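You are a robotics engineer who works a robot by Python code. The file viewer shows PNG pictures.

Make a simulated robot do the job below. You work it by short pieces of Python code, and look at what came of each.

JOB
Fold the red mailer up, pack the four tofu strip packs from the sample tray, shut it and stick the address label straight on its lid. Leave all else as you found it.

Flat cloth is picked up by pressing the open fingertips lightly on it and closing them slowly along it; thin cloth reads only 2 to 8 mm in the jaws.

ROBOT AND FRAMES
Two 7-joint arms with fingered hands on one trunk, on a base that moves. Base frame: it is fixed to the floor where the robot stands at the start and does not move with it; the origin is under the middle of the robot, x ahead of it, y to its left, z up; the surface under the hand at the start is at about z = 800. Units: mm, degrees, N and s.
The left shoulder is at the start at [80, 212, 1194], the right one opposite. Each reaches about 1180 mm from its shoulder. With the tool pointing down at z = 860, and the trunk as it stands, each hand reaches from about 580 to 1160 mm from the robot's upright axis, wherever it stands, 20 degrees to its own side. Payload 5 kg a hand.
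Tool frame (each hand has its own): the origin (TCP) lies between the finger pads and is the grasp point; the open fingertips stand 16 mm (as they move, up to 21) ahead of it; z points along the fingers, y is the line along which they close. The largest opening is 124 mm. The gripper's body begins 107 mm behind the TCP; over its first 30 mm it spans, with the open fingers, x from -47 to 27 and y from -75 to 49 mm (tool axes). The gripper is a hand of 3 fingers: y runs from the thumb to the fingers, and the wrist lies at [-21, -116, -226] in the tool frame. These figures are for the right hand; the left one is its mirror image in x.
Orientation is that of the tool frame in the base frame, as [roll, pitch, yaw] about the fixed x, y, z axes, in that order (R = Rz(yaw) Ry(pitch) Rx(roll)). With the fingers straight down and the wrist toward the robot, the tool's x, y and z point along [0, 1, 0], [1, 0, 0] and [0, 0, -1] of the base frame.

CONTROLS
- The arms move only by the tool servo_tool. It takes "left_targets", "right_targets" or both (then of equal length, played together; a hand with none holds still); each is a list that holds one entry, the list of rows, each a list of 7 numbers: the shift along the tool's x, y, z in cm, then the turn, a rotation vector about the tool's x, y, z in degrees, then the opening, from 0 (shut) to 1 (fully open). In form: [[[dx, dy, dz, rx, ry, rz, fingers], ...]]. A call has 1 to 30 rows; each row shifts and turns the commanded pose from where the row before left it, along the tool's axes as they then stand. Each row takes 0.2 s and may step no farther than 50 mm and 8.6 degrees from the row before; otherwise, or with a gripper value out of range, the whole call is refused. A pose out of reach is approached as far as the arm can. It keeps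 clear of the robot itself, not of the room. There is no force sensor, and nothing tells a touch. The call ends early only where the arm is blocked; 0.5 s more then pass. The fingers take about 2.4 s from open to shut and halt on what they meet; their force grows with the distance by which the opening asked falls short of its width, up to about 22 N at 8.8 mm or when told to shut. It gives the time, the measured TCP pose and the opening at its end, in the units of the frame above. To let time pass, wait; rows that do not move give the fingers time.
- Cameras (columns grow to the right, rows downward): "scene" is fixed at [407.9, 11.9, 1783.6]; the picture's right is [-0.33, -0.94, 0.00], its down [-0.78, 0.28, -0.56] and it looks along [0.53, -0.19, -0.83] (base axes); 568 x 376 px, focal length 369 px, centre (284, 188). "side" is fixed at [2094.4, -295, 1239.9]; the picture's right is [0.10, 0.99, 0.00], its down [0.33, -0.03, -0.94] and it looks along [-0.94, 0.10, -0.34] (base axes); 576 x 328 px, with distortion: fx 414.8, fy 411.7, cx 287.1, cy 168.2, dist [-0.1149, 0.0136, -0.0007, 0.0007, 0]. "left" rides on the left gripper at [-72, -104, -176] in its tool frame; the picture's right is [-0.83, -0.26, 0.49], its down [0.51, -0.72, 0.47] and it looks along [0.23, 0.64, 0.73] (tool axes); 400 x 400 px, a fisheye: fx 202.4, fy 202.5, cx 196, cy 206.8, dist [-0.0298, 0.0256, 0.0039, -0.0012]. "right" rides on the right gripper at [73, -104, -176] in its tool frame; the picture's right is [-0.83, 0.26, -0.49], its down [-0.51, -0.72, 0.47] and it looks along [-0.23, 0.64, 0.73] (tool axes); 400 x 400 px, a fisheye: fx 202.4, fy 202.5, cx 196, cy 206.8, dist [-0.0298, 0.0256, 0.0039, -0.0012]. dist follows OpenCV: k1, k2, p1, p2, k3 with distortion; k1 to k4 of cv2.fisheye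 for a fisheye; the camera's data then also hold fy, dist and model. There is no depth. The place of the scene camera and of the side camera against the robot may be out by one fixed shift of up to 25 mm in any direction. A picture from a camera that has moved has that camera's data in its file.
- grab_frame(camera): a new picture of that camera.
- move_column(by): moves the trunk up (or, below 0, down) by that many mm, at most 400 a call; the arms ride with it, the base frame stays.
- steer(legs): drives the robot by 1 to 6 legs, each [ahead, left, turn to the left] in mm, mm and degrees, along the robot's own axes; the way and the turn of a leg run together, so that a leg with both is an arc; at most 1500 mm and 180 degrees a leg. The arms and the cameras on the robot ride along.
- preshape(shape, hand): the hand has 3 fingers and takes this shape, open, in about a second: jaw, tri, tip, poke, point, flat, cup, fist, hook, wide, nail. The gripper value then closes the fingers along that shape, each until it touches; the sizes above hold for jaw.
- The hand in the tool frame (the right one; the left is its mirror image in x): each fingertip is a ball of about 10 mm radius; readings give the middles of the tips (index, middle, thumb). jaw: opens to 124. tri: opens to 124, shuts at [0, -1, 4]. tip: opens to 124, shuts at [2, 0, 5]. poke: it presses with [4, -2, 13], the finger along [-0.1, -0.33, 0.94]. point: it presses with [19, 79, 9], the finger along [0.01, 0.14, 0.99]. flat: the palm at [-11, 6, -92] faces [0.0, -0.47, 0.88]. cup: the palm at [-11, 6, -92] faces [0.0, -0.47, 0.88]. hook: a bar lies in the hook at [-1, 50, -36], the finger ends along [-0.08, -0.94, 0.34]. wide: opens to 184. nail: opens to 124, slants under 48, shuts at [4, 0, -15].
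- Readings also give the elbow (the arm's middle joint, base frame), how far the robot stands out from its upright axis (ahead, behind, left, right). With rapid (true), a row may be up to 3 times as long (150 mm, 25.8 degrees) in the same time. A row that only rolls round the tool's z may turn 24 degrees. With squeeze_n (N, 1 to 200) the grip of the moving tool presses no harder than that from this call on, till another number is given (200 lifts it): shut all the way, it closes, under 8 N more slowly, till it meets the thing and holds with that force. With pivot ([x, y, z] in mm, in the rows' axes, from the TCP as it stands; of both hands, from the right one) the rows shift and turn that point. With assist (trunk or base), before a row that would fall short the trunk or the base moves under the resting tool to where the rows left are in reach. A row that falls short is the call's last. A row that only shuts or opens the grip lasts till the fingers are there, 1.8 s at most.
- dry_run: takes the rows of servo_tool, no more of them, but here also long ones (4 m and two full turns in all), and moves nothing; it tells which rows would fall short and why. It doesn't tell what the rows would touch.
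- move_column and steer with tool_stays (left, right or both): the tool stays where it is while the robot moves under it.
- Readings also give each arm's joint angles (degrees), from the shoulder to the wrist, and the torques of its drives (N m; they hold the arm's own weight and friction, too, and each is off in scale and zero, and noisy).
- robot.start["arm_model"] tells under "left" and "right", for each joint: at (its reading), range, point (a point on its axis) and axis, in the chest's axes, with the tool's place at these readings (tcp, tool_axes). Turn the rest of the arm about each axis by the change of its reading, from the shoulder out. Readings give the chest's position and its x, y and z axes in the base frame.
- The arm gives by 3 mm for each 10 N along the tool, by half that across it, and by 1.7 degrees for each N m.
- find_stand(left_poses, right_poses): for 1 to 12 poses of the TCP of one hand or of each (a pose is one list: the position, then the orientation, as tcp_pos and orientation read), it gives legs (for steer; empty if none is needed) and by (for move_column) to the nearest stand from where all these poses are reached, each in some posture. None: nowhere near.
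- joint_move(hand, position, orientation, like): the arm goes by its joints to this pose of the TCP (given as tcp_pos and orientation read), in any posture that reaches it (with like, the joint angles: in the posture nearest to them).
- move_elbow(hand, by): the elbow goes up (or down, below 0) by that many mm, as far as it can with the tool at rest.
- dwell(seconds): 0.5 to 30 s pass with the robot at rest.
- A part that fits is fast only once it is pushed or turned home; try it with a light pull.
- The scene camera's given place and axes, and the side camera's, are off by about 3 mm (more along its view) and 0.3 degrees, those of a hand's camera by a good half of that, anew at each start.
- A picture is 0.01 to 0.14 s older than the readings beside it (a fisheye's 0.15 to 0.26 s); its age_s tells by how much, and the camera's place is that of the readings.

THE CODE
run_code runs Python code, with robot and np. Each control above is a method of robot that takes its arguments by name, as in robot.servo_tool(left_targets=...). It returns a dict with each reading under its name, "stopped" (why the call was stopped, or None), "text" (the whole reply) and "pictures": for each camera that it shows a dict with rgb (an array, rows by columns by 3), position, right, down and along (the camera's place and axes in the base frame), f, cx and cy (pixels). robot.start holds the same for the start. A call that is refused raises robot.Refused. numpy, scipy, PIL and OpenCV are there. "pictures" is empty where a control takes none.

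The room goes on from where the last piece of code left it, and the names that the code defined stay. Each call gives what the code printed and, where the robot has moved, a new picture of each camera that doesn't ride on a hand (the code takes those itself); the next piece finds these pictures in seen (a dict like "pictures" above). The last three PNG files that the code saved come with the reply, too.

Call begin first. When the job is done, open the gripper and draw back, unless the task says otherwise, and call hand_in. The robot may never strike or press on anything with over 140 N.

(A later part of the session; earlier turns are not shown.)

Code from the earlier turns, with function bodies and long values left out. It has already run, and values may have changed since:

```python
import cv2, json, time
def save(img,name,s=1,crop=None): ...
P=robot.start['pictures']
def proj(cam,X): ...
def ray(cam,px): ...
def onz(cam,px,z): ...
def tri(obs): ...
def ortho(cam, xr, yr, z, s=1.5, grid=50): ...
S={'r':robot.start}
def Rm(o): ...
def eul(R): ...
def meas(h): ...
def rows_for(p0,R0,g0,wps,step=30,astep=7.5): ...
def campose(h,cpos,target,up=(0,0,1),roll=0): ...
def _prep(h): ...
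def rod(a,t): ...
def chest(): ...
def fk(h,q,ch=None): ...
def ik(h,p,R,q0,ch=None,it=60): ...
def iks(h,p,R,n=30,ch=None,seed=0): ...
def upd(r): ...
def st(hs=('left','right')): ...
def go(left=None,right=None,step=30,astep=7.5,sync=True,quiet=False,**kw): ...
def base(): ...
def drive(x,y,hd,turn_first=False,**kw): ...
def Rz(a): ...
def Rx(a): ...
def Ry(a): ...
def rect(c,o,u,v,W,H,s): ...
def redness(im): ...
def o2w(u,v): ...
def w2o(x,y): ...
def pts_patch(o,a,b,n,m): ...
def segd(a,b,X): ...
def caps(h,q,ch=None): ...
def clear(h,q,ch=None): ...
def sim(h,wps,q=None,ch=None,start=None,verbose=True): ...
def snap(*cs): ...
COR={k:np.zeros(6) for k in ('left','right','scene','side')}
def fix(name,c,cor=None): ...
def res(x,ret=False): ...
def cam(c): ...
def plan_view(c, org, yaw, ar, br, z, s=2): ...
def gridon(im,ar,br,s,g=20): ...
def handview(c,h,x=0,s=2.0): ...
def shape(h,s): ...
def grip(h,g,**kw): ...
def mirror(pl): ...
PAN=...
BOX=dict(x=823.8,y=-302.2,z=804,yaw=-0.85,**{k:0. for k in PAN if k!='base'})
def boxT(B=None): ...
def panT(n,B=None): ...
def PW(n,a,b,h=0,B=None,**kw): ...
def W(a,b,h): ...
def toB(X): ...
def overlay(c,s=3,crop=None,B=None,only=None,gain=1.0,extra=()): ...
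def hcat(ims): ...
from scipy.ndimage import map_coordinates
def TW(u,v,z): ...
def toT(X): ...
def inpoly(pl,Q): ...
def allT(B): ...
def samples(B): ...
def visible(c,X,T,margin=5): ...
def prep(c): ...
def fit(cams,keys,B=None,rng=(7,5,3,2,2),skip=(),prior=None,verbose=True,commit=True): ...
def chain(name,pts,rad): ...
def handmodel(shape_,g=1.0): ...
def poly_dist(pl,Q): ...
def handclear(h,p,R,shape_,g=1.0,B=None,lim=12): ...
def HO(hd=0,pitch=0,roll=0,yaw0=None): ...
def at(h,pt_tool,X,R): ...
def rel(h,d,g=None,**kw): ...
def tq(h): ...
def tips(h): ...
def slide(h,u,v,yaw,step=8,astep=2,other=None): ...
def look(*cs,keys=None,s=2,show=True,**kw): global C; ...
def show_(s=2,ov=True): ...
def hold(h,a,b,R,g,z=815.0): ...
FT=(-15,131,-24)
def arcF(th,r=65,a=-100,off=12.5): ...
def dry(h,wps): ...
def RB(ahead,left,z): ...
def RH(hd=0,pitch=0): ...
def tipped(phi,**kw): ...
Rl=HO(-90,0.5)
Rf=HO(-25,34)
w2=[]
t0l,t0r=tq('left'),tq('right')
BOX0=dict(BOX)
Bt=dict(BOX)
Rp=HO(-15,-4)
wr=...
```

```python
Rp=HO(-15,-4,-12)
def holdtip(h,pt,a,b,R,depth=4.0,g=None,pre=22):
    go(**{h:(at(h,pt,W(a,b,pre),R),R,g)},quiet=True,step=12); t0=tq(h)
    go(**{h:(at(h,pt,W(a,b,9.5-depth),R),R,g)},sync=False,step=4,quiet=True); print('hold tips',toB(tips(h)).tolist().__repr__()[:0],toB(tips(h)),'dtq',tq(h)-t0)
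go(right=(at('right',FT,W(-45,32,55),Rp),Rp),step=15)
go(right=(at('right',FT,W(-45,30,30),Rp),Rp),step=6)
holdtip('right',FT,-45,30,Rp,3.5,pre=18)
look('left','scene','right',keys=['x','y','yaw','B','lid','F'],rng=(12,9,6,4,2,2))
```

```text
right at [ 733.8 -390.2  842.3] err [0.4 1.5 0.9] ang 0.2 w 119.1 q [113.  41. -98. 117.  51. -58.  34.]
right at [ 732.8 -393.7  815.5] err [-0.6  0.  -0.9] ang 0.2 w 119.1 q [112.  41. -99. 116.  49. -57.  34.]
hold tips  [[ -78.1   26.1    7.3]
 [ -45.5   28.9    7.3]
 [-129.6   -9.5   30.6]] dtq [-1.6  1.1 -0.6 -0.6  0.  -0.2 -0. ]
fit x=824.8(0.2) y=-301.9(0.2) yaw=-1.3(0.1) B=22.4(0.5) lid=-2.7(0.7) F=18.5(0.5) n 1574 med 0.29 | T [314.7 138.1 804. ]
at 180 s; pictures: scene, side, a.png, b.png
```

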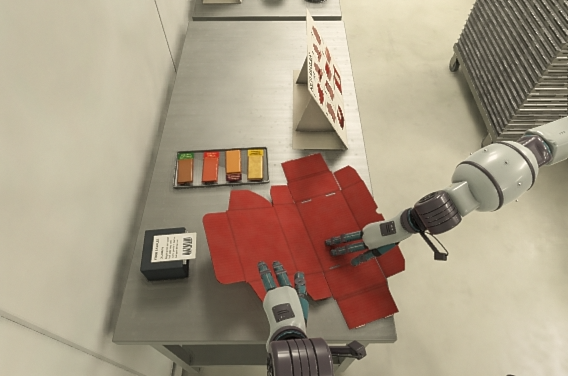

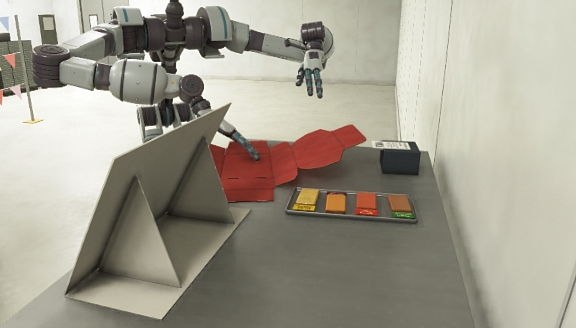

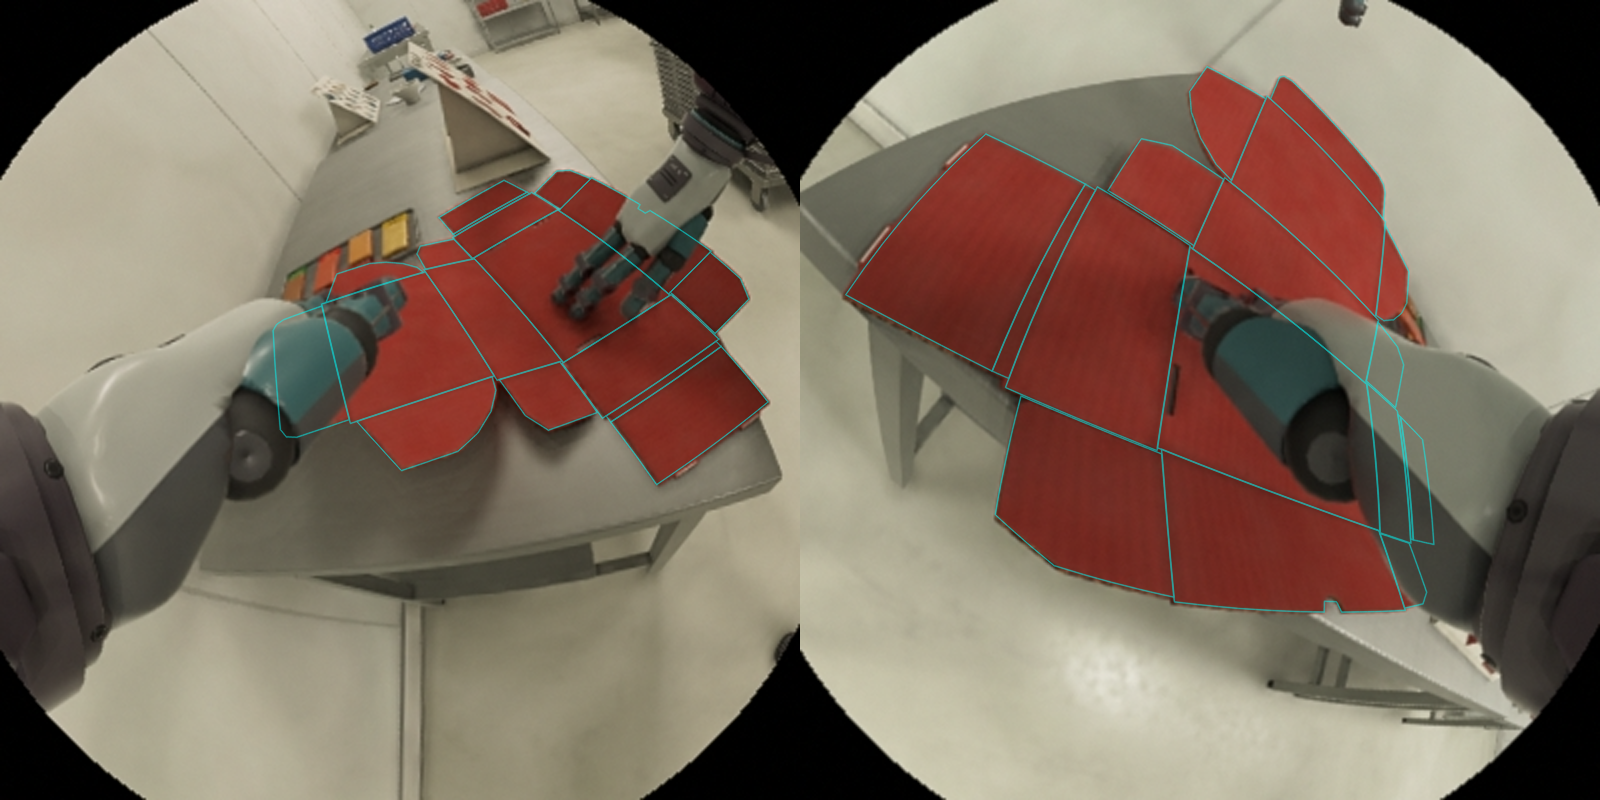

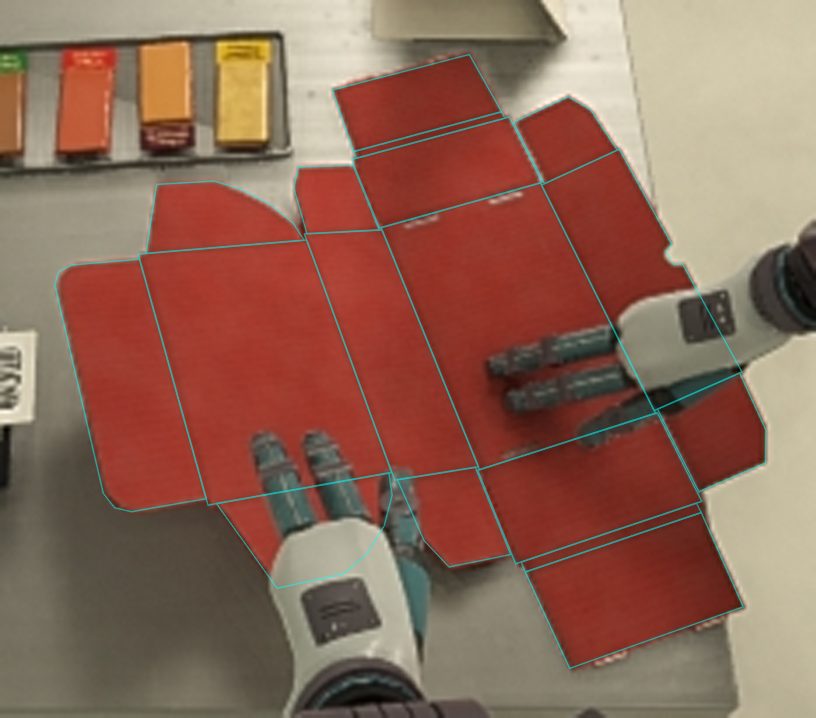

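```python
def force(h,t0,pt=None):
    # force that the hand exerts, from the change of the joint torques
    p,R,pts,axs=fk(h,S['r'][h+'_joint angles']); X=tips(h)[:2].mean(0) if pt is None else pt
    J=np.cross(axs,X-pts)/1000; wt=1/np.array([0.7,0.7,0.5,0.4,0.08,0.08,0.06])
    return np.linalg.lstsq(J*wt[:,None],(tq(h)-t0)*wt,rcond=None)[0]
t0r=tq('right')
for i in range(3):
    rel('right',[0,0,-2.5]); print(force('right',t0r),toB(tips('right'))[:2,2],S['r']['right_fingertips'])
fd=np.array([0,0.78,0.625]); fd/=np.linalg.norm(fd); nd=np.array([0,fd[2],-fd[1]])
def FO(e1,e2):
    """flat hand: fingers along e1, back of the hand toward e2 (box axes)"""
    e1=np.array(e1,float); e1/=np.linalg.norm(e1); e2=np.array(e2,float); e2-=e1*(e1@e2); e2/=np.linalg.norm(e2)
    return Rz(BOX['yaw'])@np.stack([e1,e2,np.cross(e1,e2)],1)@np.stack([fd,nd,np.cross(fd,nd)],1).T
def Nb(th): return np.array([0,-np.sin(np.radians(th)),np.cos(np.radians(th))])
wl=[];Bs=[]
for th,r,a,be,ro in [(22,200,-75,3,15),(30,200,-75,6,25),(45,190,-70,12,40),(60,170,-65,16,55),(75,150,-60,18,62),(90,140,-60,20,68),(105,135,-60,22,75),(118,135,-60,22,80)]:
    le=(-2.7 if th==22 else 23*(r-77)/r*min(1,(th-22)/20)); B=dict(BOX,B=th,lid=le); tt=th+le
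    R=FO(np.array([1,0,0])+np.tan(np.radians(be))*Nb(tt),Nb(ro)); p=at('left',FT,PW('lid',a,77+r,-12.5,B=B),R); wl.append((p,R)); Bs.append(B)
    print(th,round(le),toB(p+R@np.array([15,131,-24])),handclear('left',p,R,'flat',B=B,lim=15),{k:v for k,v in handclear('right',*meas('right'),'flat',B=B,lim=30).items() if k in('B','lid','tuck','dL','dR')})
p,R=wl[0]; pre=[(p+Rz(BOX['yaw'])@[-190,0,80],R),(p+Rz(BOX['yaw'])@[-170,0,-10],R),(p+[0,0,-10],R)]
print([handclear('left',p,R,'flat',lim=25) for p,R in pre])
sim('left',pre+wl); print(dry('left',pre+wl))
```

```text
[ 0.   1.3 -2.6] [5.6 5.9] [[14.9, 120.3, -30.3], [-14.9, 130.8, -25.1], [50.8, 69.1, -58.2]]
[ 0.2  0.8 -2.8] [7.1 6.5] [[16.2, 119.0, -31.3], [-15.2, 132.0, -24.9], [50.8, 69.1, -58.2]]
[-0.2  0.3 -4.7] [7.4 6.9] [[16.2, 119.0, -31.3], [-15.2, 132.0, -24.9], [50.8, 69.1, -58.2]]
22 -3 [-75.  268.4  57.7] {'lid': (-0.6, 'mid'), 'dL': (0.0, 'mid'), 'TABLE': (0.5, 'thumb')} {}
30 6 [-75.  250.6  99.9] {'lid': (-0.9, 'indexT'), 'dL': (0.1, 'index')} {}
45 14 [-70.  200.5 144.2] {'lid': (-3.8, 'indexT'), 'dL': (1.0, 'index')} {}
60 13 [-65.  154.9 151.3] {'lid': (-2.4, 'indexT'), 'dL': (4.6, 'index')} {}
75 11 [-60.  113.8 145.9] {'B': (12.4, 'thumbT'), 'lid': (-5.3, 'indexT'), 'eBL': (8.8, 'thumbT'), 'dL': (4.2, 'index')} {}
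90 10 [-60.   77.6 140.6] {'B': (10.0, 'thumbT'), 'lid': (-8.8, 'indexT'), 'eBL': (-0.2, 'thumbT'), 'dL': (1.7, 'index')} {}
105 10 [-60.   43.6 131.6] {'B': (11.7, 'thumbT'), 'lid': (-10.0, 'indexT'), 'eBL': (-4.7, 'thumbT'), 'dL': (-0.3, 'index')} {}
118 10 [-60.   14.8 120.7] {'B': (14.9, 'thumbT'), 'lid': (-10.8, 'index'), 'eBL': (-0.8, 'thumbT'), 'dL': (-3.3, 'index')} {'B': (27.2, 'midT')}
[{}, {}, {'lid': (10.1, 'mid'), 'dL': (10.7, 'mid'), 'TABLE': (-9.5, 'thumb')}]
sim left err 0.001 margin 18 {'card': (400, 'fing'), 'wall': (351, 'fing'), 'disp': (240, 'hand'), 'table': (-26, 'hand')} q_end [ 119.   63. -116.  125.  -19.  -35.   25.]
every row is in reach
at 183 s; pictures: scene, side
```

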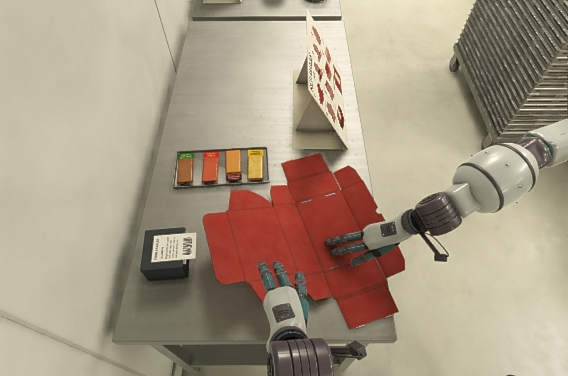

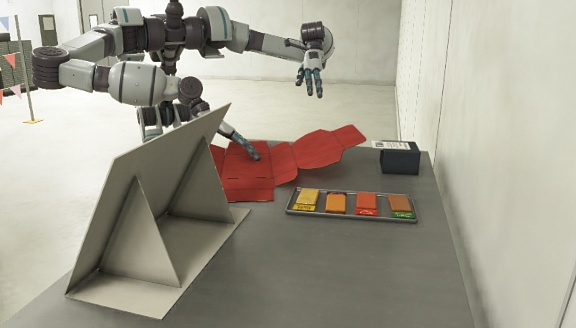

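```python
rel('right',[0,0,-5]); print(force('right',t0r))
def touch(h,shape_,g,pt,pan,a,b,R,B,side=-1,names=None):
    """TCP so that the tool point pt is over (a,b) of the panel and the nearest finger sphere just touches its outer (-1) or inner (+1) face"""
    p=at(h,pt,PW(pan,a,b,-12.5 if side<0 else 10,B=B),R); nm,X,r=handmodel(shape_,g); X=X*([1,1,1] if h=='right' else [-1,1,1])
    Rr,t=panT(pan,B); Q=(X@R.T+p-t)@Rr; m=inpoly(PAN[pan][2],Q[:,:2])&np.array([n.endswith('T') if names is None else n in names for n in nm])
    d=(-Q[m,2]-2.5-r[m]) if side<0 else (Q[m,2]-r[m])
    return p-Rr[:,2]*side*d.min()
wl=[];Bs=[]
for th,r,a,be,ro in [(22,250,-65,4,12),(26,245,-65,6,22),(32,225,-65,9,32),(42,205,-65,12,45),(52,185,-65,15,55),(62,170,-62,17,64),(75,155,-60,20,72),(90,145,-60,22,78),(105,140,-60,25,85),(118,140,-60,27,90)]:
    le=(-2.7 if th==22 else 23*(r-77)/r*min(1,(th-22)/20)); B=dict(BOX,B=th,lid=le); tt=th+le
    R=FO(np.array([1,0,0])+np.tan(np.radians(be))*Nb(tt),Nb(ro)); p=touch('left','flat',1,FT,'tuck' if r>227 else 'lid',a,77+r,R,B); wl.append((p,R)); Bs.append(B)
    print(th,round(le),toB(p+R@np.array([15,131,-24])),handclear('left',p,R,'flat',B=B,lim=15))
p,R=wl[0]; pre=[(p+Rz(BOX['yaw'])@[-200,0,80],R),(p+Rz(BOX['yaw'])@[-170,0,-10],R),(p+[0,0,-10],R)]
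print([handclear('left',p,R,'flat',lim=25) for p,R in pre])
sim('left',pre+wl); print(dry('left',pre+wl)); print(toB(tips('left')))
```

```text
[ 0.4  4.  -9.1]
22 -3 [-65.  315.6  74.2] {'lid': (0.4, 'indexT'), 'tuck': (-0.2, 'mid'), 'dL': (1.1, 'index')}
26 3 [-65.  298.8 104.6] {'lid': (1.0, 'indexT'), 'tuck': (-0.0, 'midT'), 'dL': (2.6, 'index')}
32 8 [-65.  264.1 125.3] {'lid': (0.0, 'midT'), 'tuck': (0.3, 'midT'), 'dL': (4.6, 'index')}
42 14 [-65.  215.2 150.9] {'lid': (-0.0, 'midT'), 'tuck': (14.6, 'midT'), 'dL': (4.9, 'index')}
52 13 [-65.  180.3 153.3] {'lid': (-0.0, 'midT'), 'dL': (7.5, 'index')}
62 13 [-62.  149.5 153.9] {'lid': (-0.0, 'midT'), 'dL': (9.6, 'index')}
75 12 [-60.  113.7 151. ] {'lid': (-0.0, 'midT'), 'dL': (10.4, 'index')}
90 11 [-60.   79.8 146.3] {'lid': (0.0, 'indexT'), 'dL': (11.0, 'index')}
105 10 [-60.   47.1 138.9] {'lid': (-0.0, 'indexT'), 'eBL': (13.5, 'thumbT'), 'dL': (12.3, 'index')}
118 10 [-60.   18.9 130.4] {'lid': (0.0, 'indexT'), 'eBL': (12.3, 'thumbT'), 'dL': (11.2, 'thumbT')}
[{}, {}, {'lid': (11.2, 'indexT'), 'tuck': (10.7, 'mid'), 'dL': (11.7, 'index'), 'TABLE': (5.5, 'thumb')}]
sim left err 0.001 margin 2 {'card': (395, 'fing'), 'wall': (305, 'fing'), 'disp': (205, 'hand'), 'table': (-12, 'hand')} q_end [ 145.   54. -145.  123.  -32.  -34.   42.]
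every row is in reach
[[-141.   213.2  204.5]
 [-129.   244.   197.4]
 [-191.   178.3  231.3]]
at 183 s; pictures: scene, side
```

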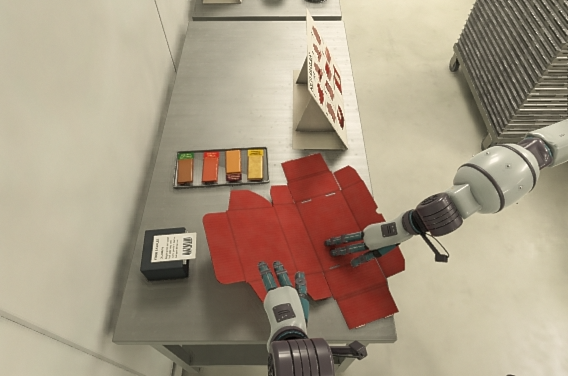

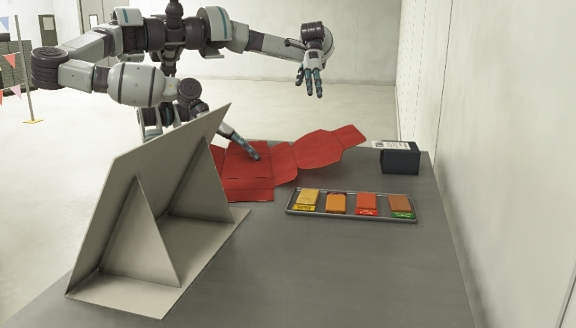

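```python
p,R=wl[0]; pre=[(p+Rz(BOX['yaw'])@[-200,0,80],R),(p+Rz(BOX['yaw'])@[-170,0,-5],R),(p+[0,0,-5],R)]
go(left=pre[:2],step=25); 
ok=go(left=pre[2:],step=12)
t0l=tq('left')
if ok: ok=go(left=wl[:5],step=10,astep=4)
BOX.update(B=52,lid=13)
look('side','scene','right',keys=['x','y','yaw','B','lid','tuck'],rng=(12,9,6,4,2,2)); print(force('right',t0r),toB(tips('right')))
```

```text
left at [515.7  29.6 765.8] err [-1.3  0.7 -0.3] ang 0.3 w 0.0 q [ 107.   85. -122.  108.  -96.  -32.  159.]
left at [686.9  26.2 766.8] err [-0.1  1.1  0.7] ang 0.2 w 0.0 q [ 110.   66. -120.   95.  -82.  -30.  154.]
left at [706.9 -27.6 877.2] err [ 0.3  0.3 -1.6] ang 0.4 w 0.0 q [ 118.   69. -121.  109.  -71.  -33.   98.]
fit x=824.3(0.3) y=-301.2(0.2) yaw=-1.5(0.1) B=59.8(0.6) lid=3.3(1.0) tuck=7.4(1.0) n 1502 med 0.52 | T [314.1 138.6 804. ]
[ 0.7  2.1 -9.7] [[ -79.1   28.2    7. ]
 [ -45.2   30.6    6.4]
 [-130.2   -9.4   27.8]]
at 197 s; pictures: scene, side, a.png, b.png
```

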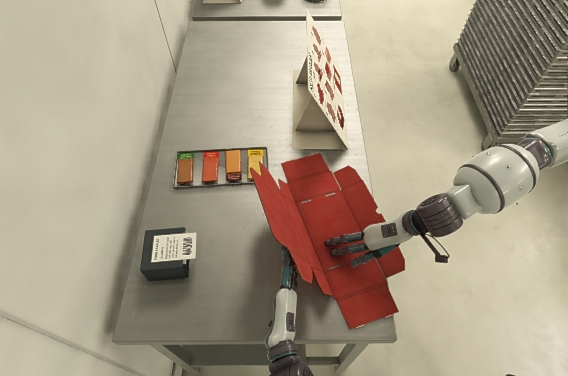

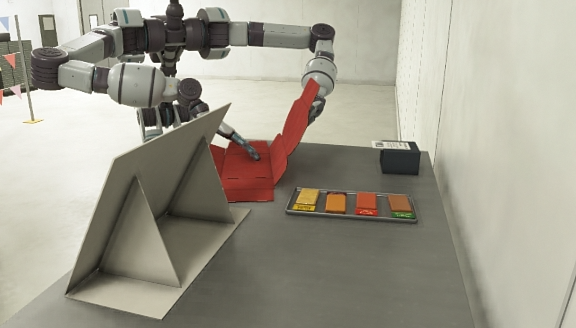

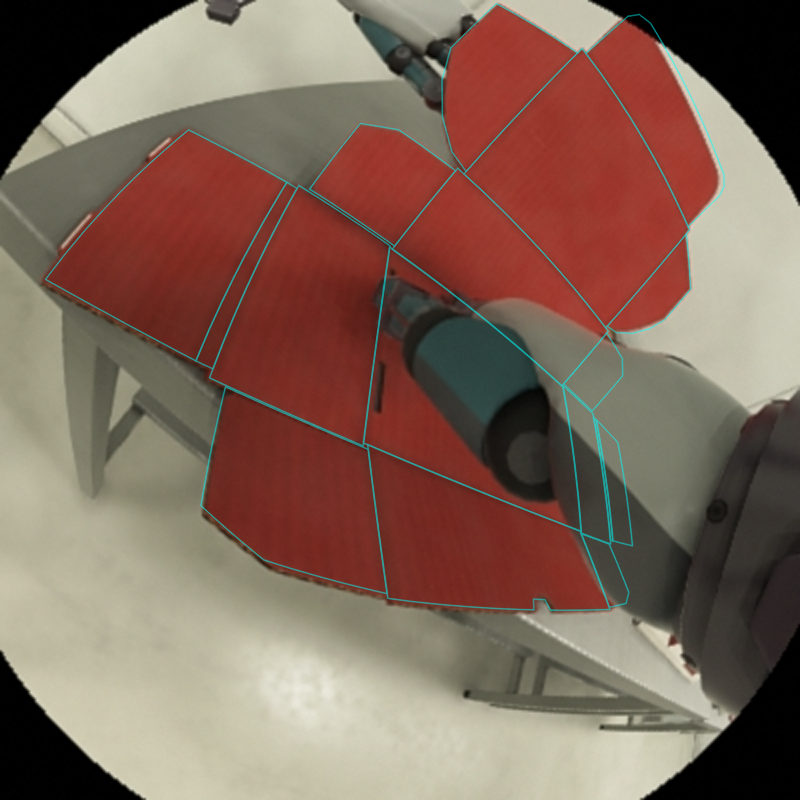

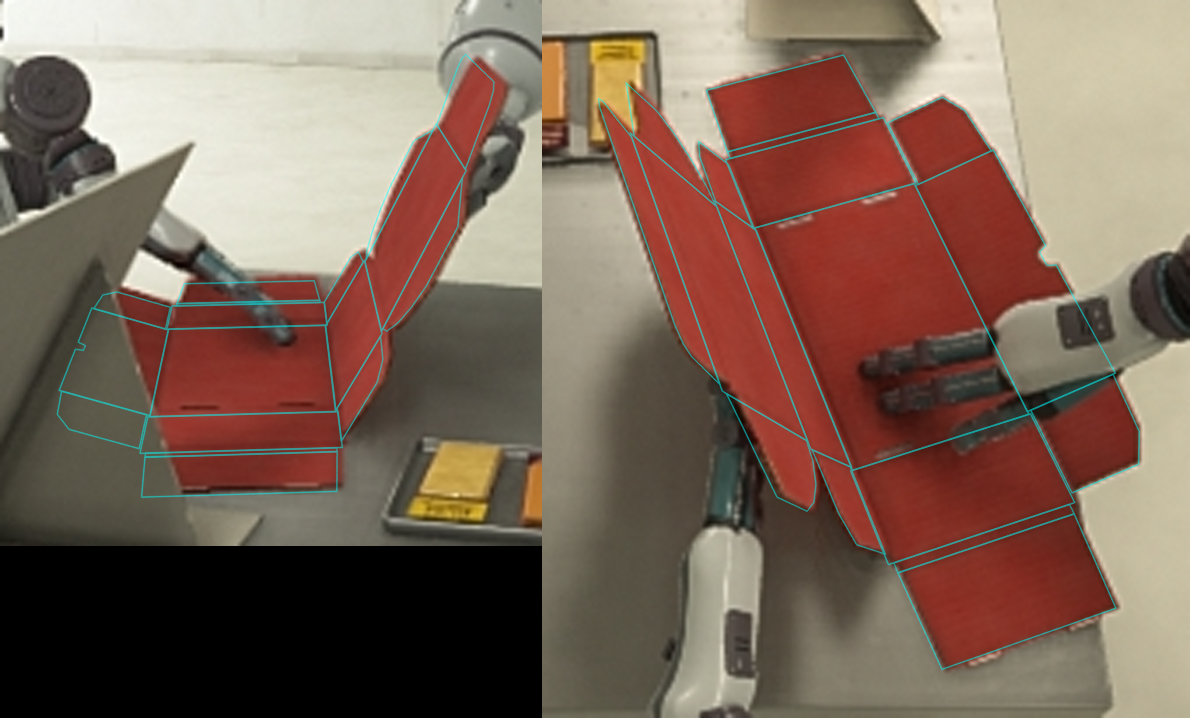

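```python
Bflat=dict(BOX,x=824.1,y=-301.2,z=804,yaw=-0.85,rx=0,ry=0,**{k:0. for k in PAN if k!='base'})
def calib_rot(name,raws,Bs,n=3):
    for it in range(n):
        best=None; base_=COR[name].copy(); stp=[0.12,0.05,0.025][it]
        for d0 in (-2,-1,0,1,2):
            for d1 in (-2,-1,0,1,2):
                k=base_.copy(); k[3]+=d0*stp; k[4]+=d1*stp; sc_=0
                for raw,B in zip(raws,Bs):
                    c=prep(raw); c2=fix(name,raw,k); X,Dr,T=samples(B); v=visible(c2,X,T); uv=proj(c2,X[v])
                    if '_g' not in c: c['_g']=np.hypot(cv2.Sobel(c['_r'],cv2.CV_32F,1,0),cv2.Sobel(c['_r'],cv2.CV_32F,0,1))
                    sc_+=map_coordinates(c['_g'],[uv[:,1],uv[:,0]],order=1).sum()
                if best is None or sc_>best[0]: best=(sc_,k)
        COR[name]=best[1]
    print(name,np.round(COR[name],2).tolist())
calib_rot('side',[dict(P['side'])],[Bflat])
look('side','scene','right',show=False)
fit([C['scene'],C['right']],['x','y','yaw','B','lid','tuck'],commit=False)
fit(list(C.values()),['x','y','yaw','B','lid','tuck']); show_()
```

```text
side [-26.79, -3.93, -1.35, -0.17, -0.19, 0.0]
fit x=824.6(0.3) y=-301.6(0.2) yaw=-1.5(0.1) B=58.5(0.6) lid=4.5(1.0) tuck=1.0(1.0) n 1011 med 0.39 | T [314.5 138.4 804. ]
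fit x=824.3(0.3) y=-301.7(0.2) yaw=-1.5(0.1) B=58.6(0.5) lid=4.2(0.9) tuck=1.7(0.9) n 1577 med 0.37 | T [314.2 138.1 804. ]
at 197 s; pictures: scene, side, a.png, b.png
```

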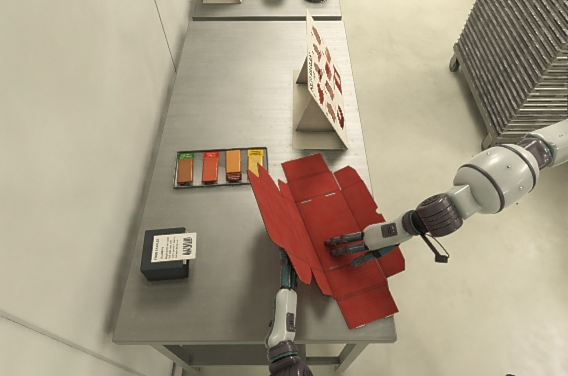

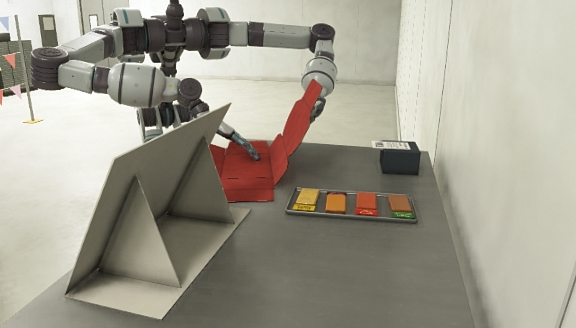

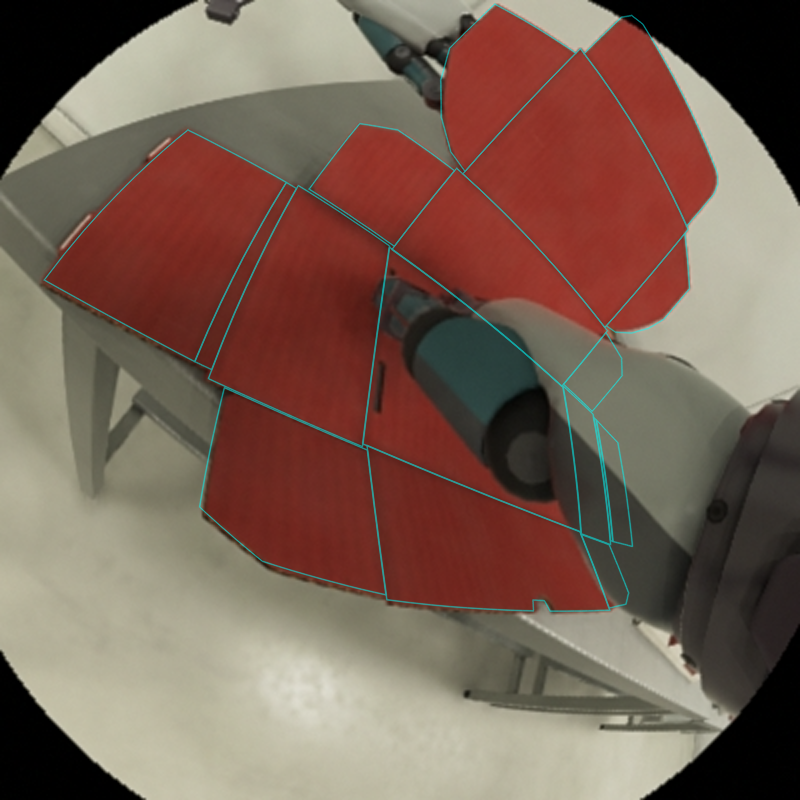

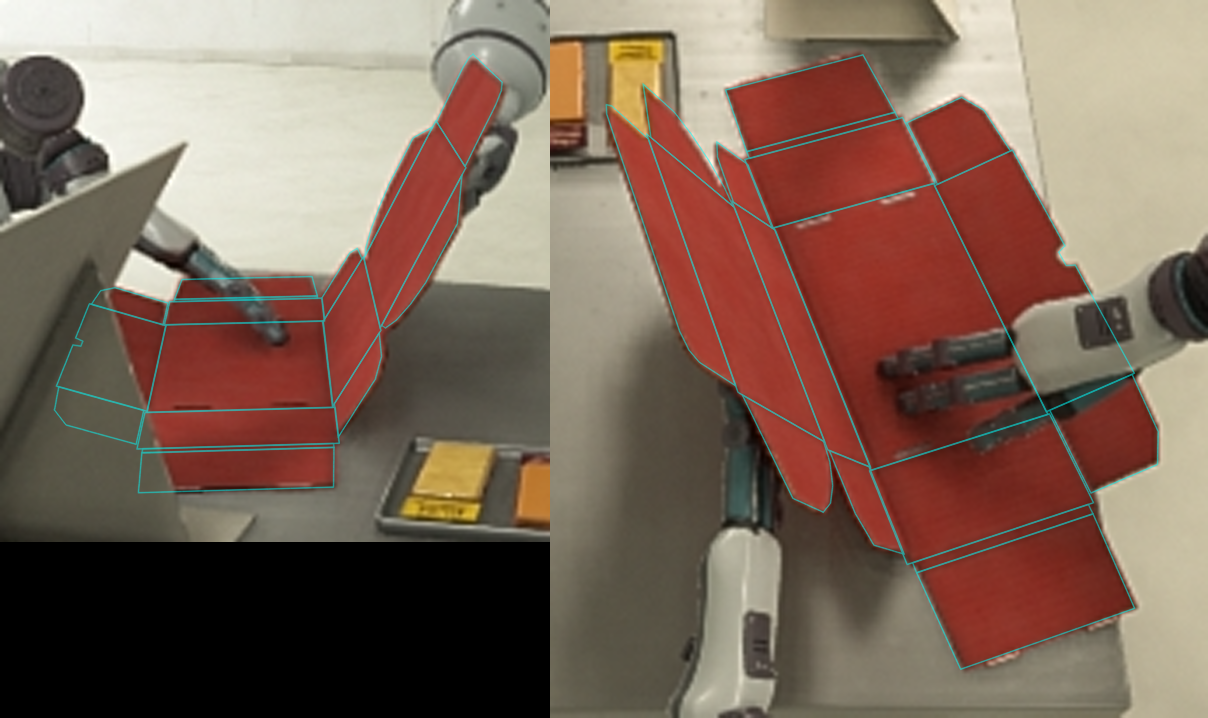

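```python
tabB=np.array([(52,185,-65,15,55),(62,170,-62,17,64),(75,155,-60,20,72),(90,145,-60,22,78),(105,140,-60,25,85),(118,140,-60,27,90),(135,140,-60,27,100)],float)
def pushB(th,le=4):
    r,a,be,ro=[np.interp(th+5,tabB[:,0],tabB[:,i]) for i in range(1,5)]; B=dict(BOX,B=th,lid=le,tuck=0)
    R=FO(np.array([1,0,0])+np.tan(np.radians(be))*Nb(th+le),Nb(ro)); return touch('left','flat',1,FT,'lid',a,77+r,R,B),R
w=[pushB(t) for t in (66,76,86,96,104,110)]
print(dry('left',w))
go(left=w,step=8,astep=4); BOX.update(B=110,lid=4)
look('side','scene','right',keys=['x','y','yaw','B','lid'],rng=(9,6,4,2,2),show=False); print(force('right',t0r))
im1=overlay(C['side'],3.5,'auto')
go(left=[pushB(t) for t in (100,90,80,68)],step=10,astep=4); BOX.update(B=83,lid=0)
look('side','scene','right',keys=['x','y','yaw','B','lid'],rng=(12,9,6,4,2,2)); save(im1,'c.png')
```

```text
every row is in reach
left at [ 728.6 -132.6  930.8] err [ 1.2 -0.3  0. ] ang 0.2 w 118.9 q [ 127.   64. -124.  119.  -44.  -24.   43.]
fit x=825.1(0.3) y=-302.5(0.2) yaw=-1.3(0.1) B=108.8(0.4) lid=3.4(0.7) n 1421 med 0.52 | T [315.2 137.7 804. ]
[ 0.3  2.2 -9.1]
left at [722.3 -44.9 893.7] err [0.2 0.7 0.8] ang 0.4 w 0.0 q [ 109.   68. -111.  108.  -78.  -33.   85.]
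fit x=823.6(0.3) y=-301.9(0.2) yaw=-1.5(0.1) B=79.6(0.3) lid=-2.8(0.5) n 1390 med 0.35 | T [313.6 137.7 804. ]
at 205 s; pictures: scene, side, a.png, b.png, c.png
```

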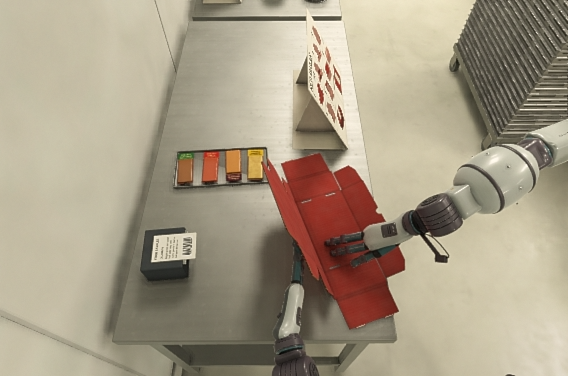

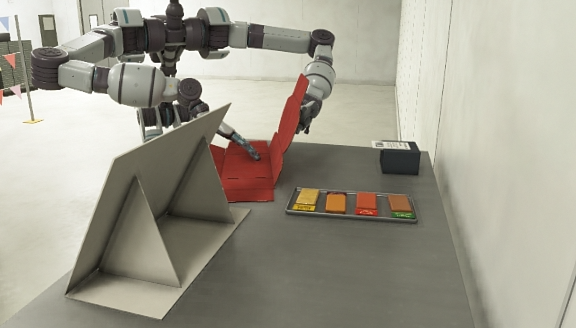

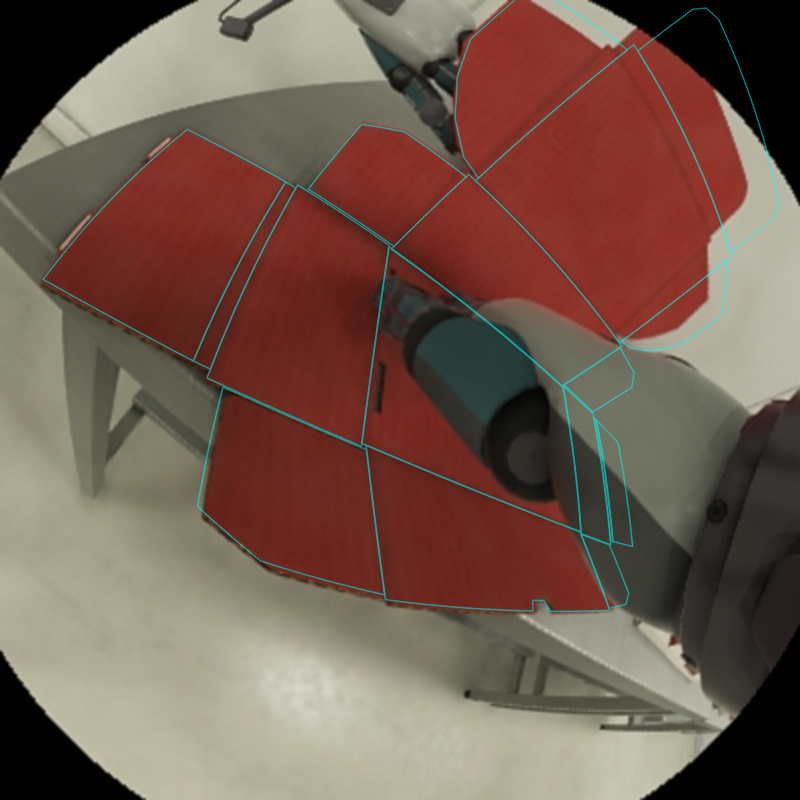

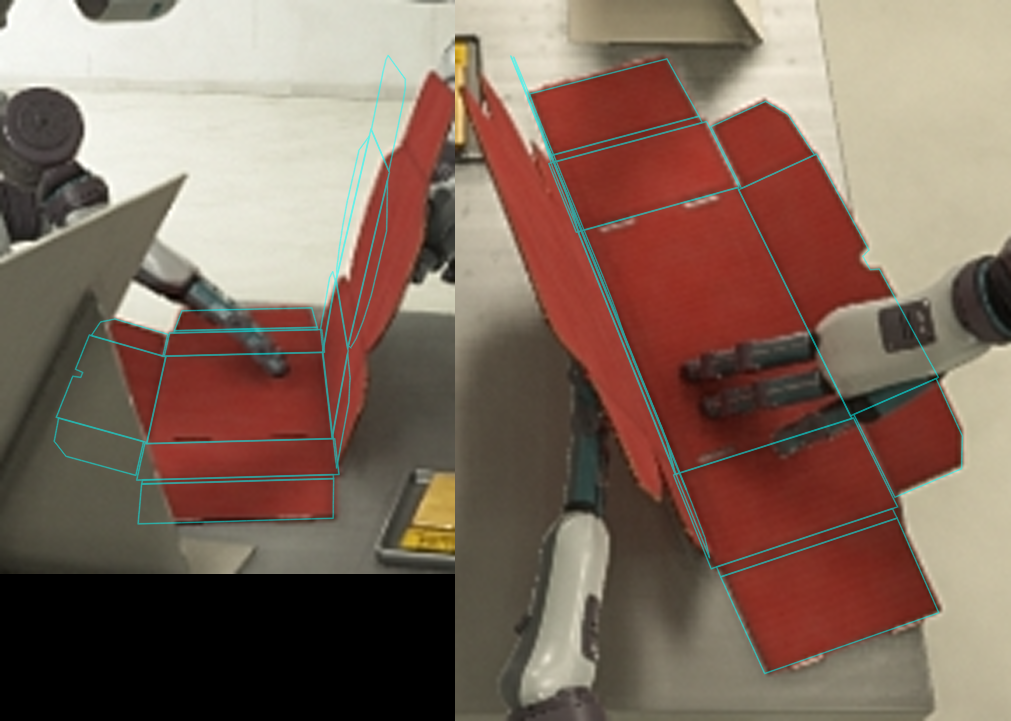

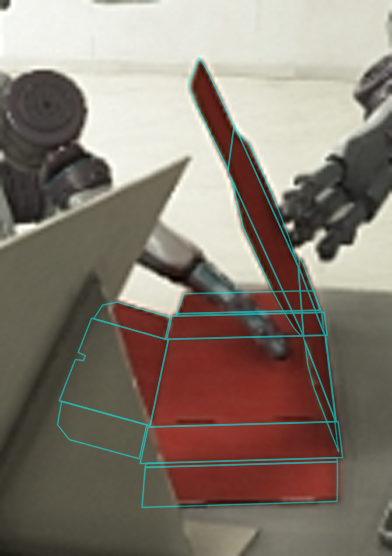

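```python
DENSE={}
for n in PAN:
    pl=np.array([(a,b,0) for a,b in PAN[n][2]],float); pl=np.vstack([pl,pl[:1]])
    DENSE[n]=np.vstack([pl[i]+(pl[i+1]-pl[i])*(np.arange(k)/k)[:,None] for i in range(len(pl)-1) for k in [max(1,int(np.linalg.norm(pl[i+1]-pl[i])/20))]])
def silh(c,B):
    m=np.zeros(c['rgb'].shape[:2],np.uint8); T=allT(B)
    for n in PAN:
        R,t=T[n]; cv2.fillPoly(m,[np.round(np.clip(proj(c,DENSE[n]@R.T+t),-2000,2000)*8).astype(np.int32)],1,8,3)
    return m
def sscore(cams,B):
    s=0
    for c in cams:
        prep(c)
        if '_w' not in c: c['_w']=np.where(c['_r']>0.27,1.0,-0.6)*c['_k']
        s+=(silh(c,B)*c['_w']).sum()/(np.sum(c['_w']>0)+200)
    return s
def scan(cams,passes=2,**ranges):
    B=dict(BOX)
    for it in range(passes):
        for k,(lo,hi,stp) in ranges.items():
            vs=np.arange(lo,hi+1e-6,stp); ss=[sscore(cams,dict(B,**{k:v})) for v in vs]; B[k]=float(vs[int(np.argmax(ss))])
    print('scan',{k:B[k] for k in ranges}); BOX.update(B)
go(left=[pushB(55)],step=10,astep=4); BOX.update(B=70,lid=0,tuck=0)
look('side','scene','right',show=False); scan(list(C.values()),1,B=(50,90,1))
fit(list(C.values()),['x','y','yaw','B','lid']); show_()
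```

```text
left at [714.  -20.1 872.1] err [ 0.1 -2.1  0.1] ang 0.1 w 0.0 q [ 107.   68. -111.  106.  -78.  -36.   94.]
scan {'B': 68.0}
fit x=824.1(0.3) y=-302.4(0.2) yaw=-1.4(0.1) B=69.5(0.5) lid=-1.7(0.7) n 1562 med 0.45 | T [314.3 137.4 804. ]
at 207 s; pictures: scene, side, a.png, b.png
```

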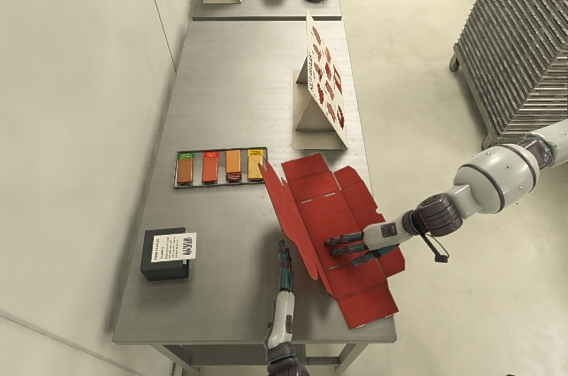

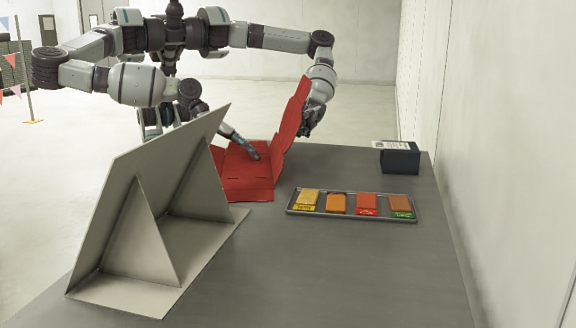

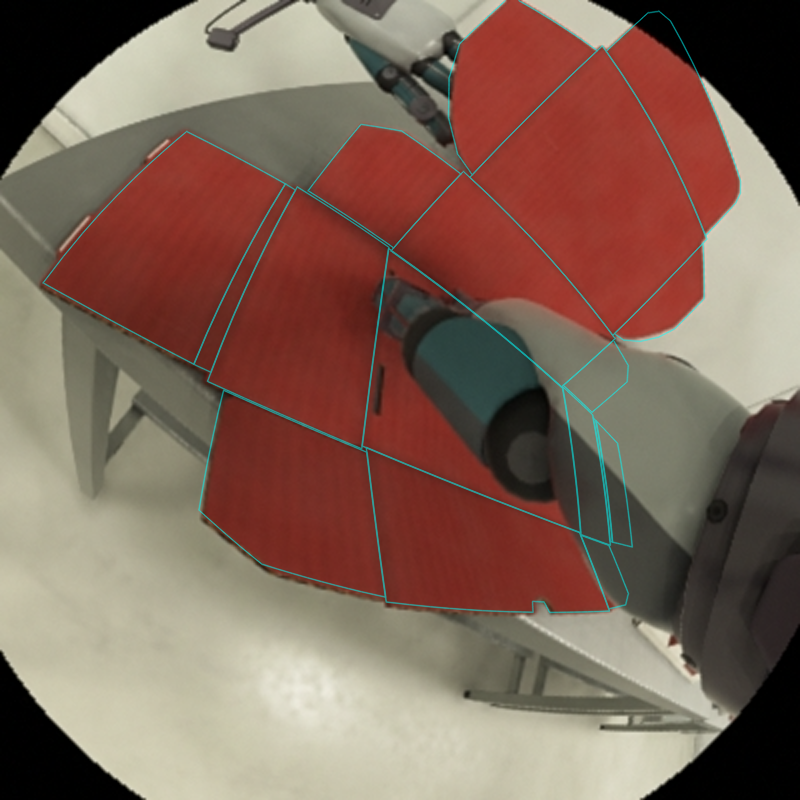

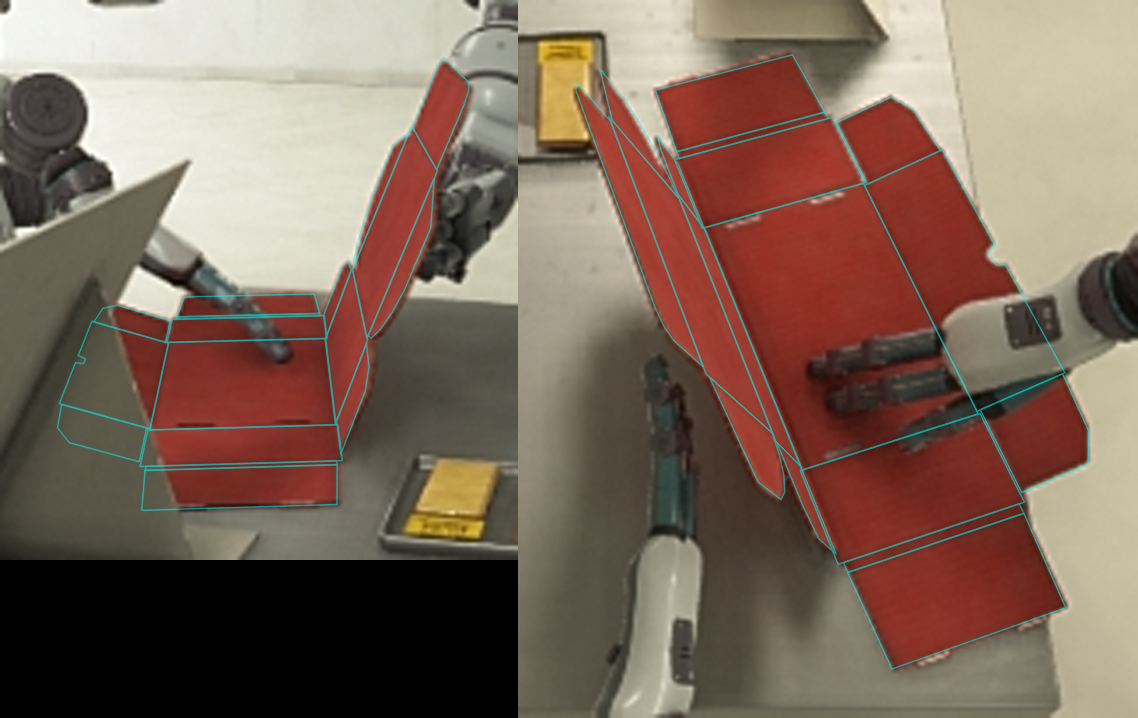

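```python
for th in (125,131,136):
    B=dict(BOX,B=th,lid=4); p,R=pushB(th)
    print(th,handclear('right',*meas('right'),'flat',B=B,lim=40),handclear('left',p,R,'flat',B=B,lim=15))
    for b,pt in ((10,0),(0,4)):
        R2=HO(-15,pt,-12); print('   ',b,pt,handclear('right',at('right',FT,W(-45,b,5),R2),R2,'flat',B=B,lim=40))
w=[pushB(t) for t in (70,85,100,110,120,126,131)]
print(dry('left',w)); sim('left',w)
```

```text
125 {'base': (-3.2, 'indexT'), 'B': (21.9, 'midT'), 'lid': (29.7, 'mid'), 'tuck': (36.9, 'wrist'), 'dL': (36.2, 'palm'), 'sL': (18.0, 'thumbT'), 'TABLE': (-0.5, 'indexT')} {'lid': (-0.0, 'indexT'), 'eBL': (14.0, 'thumbT'), 'dL': (12.9, 'index')}
    10 0 {'base': (-5.6, 'indexT'), 'F': (34.9, 'thumb'), 'eFL': (32.9, 'thumb'), 'sL': (14.3, 'thumbT'), 'TABLE': (-2.9, 'indexT')}
    0 4 {'base': (-6.5, 'indexT'), 'F': (24.3, 'thumb'), 'eFL': (21.6, 'thumb'), 'sL': (10.0, 'thumbT'), 'TABLE': (-3.8, 'indexT')}
131 {'base': (-3.2, 'indexT'), 'B': (18.4, 'midT'), 'lid': (21.3, 'palm'), 'tuck': (11.5, 'wrist'), 'eBL': (34.3, 'index'), 'dL': (22.1, 'palm'), 'sL': (18.0, 'thumbT'), 'TABLE': (-0.5, 'indexT')} {'lid': (-0.0, 'indexT'), 'eBL': (12.8, 'thumbT'), 'dL': (12.5, 'index')}
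    10 0 {'base': (-5.6, 'indexT'), 'F': (34.9, 'thumb'), 'B': (36.5, 'midT'), 'lid': (38.8, 'mid'), 'tuck': (36.8, 'wrist'), 'eFL': (32.9, 'thumb'), 'sL': (14.3, 'thumbT'), 'TABLE': (-2.9, 'indexT')}
    0 4 {'base': (-6.5, 'indexT'), 'F': (24.3, 'thumb'), 'eFL': (21.6, 'thumb'), 'sL': (10.0, 'thumbT'), 'TABLE': (-3.8, 'indexT')}
136 {'base': (-3.2, 'indexT'), 'B': (14.3, 'mid'), 'lid': (9.1, 'palm'), 'tuck': (-6.8, 'wrist'), 'eBL': (28.7, 'thumbT'), 'dL': (10.2, 'palm'), 'sL': (18.0, 'thumbT'), 'TABLE': (-0.5, 'indexT')} {'lid': (-0.0, 'indexT'), 'eBL': (11.5, 'thumbT'), 'dL': (10.3, 'thumbT')}
    10 0 {'base': (-5.6, 'indexT'), 'F': (34.9, 'thumb'), 'B': (31.7, 'mid'), 'lid': (27.7, 'palm'), 'tuck': (15.9, 'wrist'), 'eFL': (32.9, 'thumb'), 'dL': (28.2, 'palm'), 'sL': (14.3, 'thumbT'), 'TABLE': (-2.9, 'indexT')}
    0 4 {'base': (-6.5, 'indexT'), 'F': (24.3, 'thumb'), 'B': (39.0, 'midT'), 'lid': (39.9, 'mid'), 'tuck': (39.7, 'wrist'), 'eFL': (21.6, 'thumb'), 'sL': (10.0, 'thumbT'), 'TABLE': (-3.8, 'indexT')}
every row is in reach
sim left err 0.001 margin 13 {'card': (386, 'fing'), 'wall': (332, 'thumb'), 'disp': (252, 'hand'), 'table': (38, 'cam')} q_end [ 137.   56. -134.  126.  -22.  -37.   19.]
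at 207 s; pictures: scene, side
```

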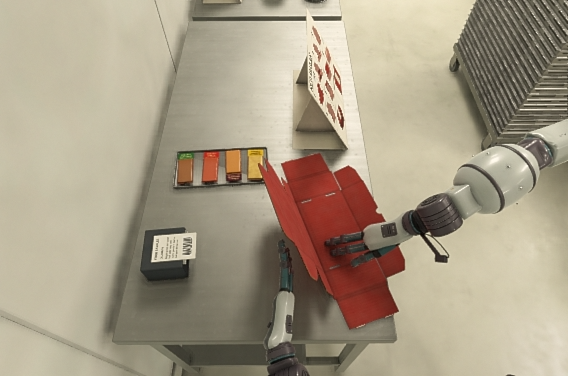

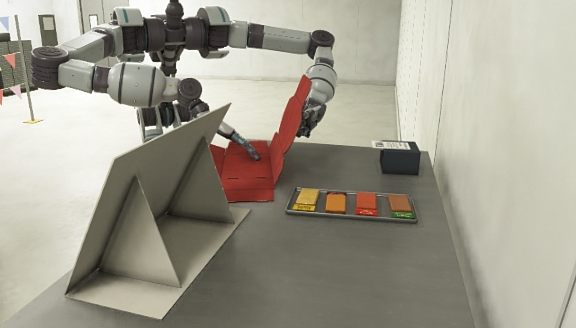

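```python
rel('right',[0,0,28]); Rp=HO(-15,-1,-11)
go(right=(at('right',FT,W(-45,15,25),Rp),Rp),quiet=True); t0r=tq('right')
holdtip('right',FT,-45,15,Rp,16,pre=18); print(force('right',t0r))
def cycleB(th):
    go(left=[pushB(t) for t in (66,80,92,104,114,122) if t<th]+[pushB(th)],step=8,astep=4,quiet=True); BOX.update(B=th,lid=4)
    look('side','scene','right',keys=['x','y','yaw','B','lid'],rng=(9,6,4,2,2),show=False); print(force('right',t0r))
    save(overlay(C['side'],3.5,'auto'),'c.png')
    go(left=[pushB(t) for t in (115,100,85,72)],step=10,astep=4,quiet=True); BOX.update(B=83,lid=0)
    look('side','scene','right',show=False); scan(list(C.values()),1,B=(65,100,1)); fit(list(C.values()),['x','y','yaw','B','lid']); show_()
cycleB(128)
```

```text
hold tips  [[ -80.4   13.2    6.9]
 [ -46.4   16.2    6.3]
 [-131.1  -26.    25.2]] dtq [-6.5 -0.6 -5.  -0.8  0.7 -1.  -0.2]
[-0.5  0.2 -6.6]
fit x=824.8(0.2) y=-303.0(0.2) yaw=-1.2(0.1) B=124.4(0.4) lid=3.2(0.7) n 1229 med 0.51 | T [315.1 137.1 804. ]
[-1.3 -1.8 -8. ]
scan {'B': 89.0}
fit x=824.1(0.3) y=-302.8(0.2) yaw=-1.0(0.1) B=89.0(0.4) lid=-0.6(0.5) n 1632 med 0.48 | T [314.4 137.  804. ]
at 223 s; pictures: scene, side, c.png, a.png, b.png
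```

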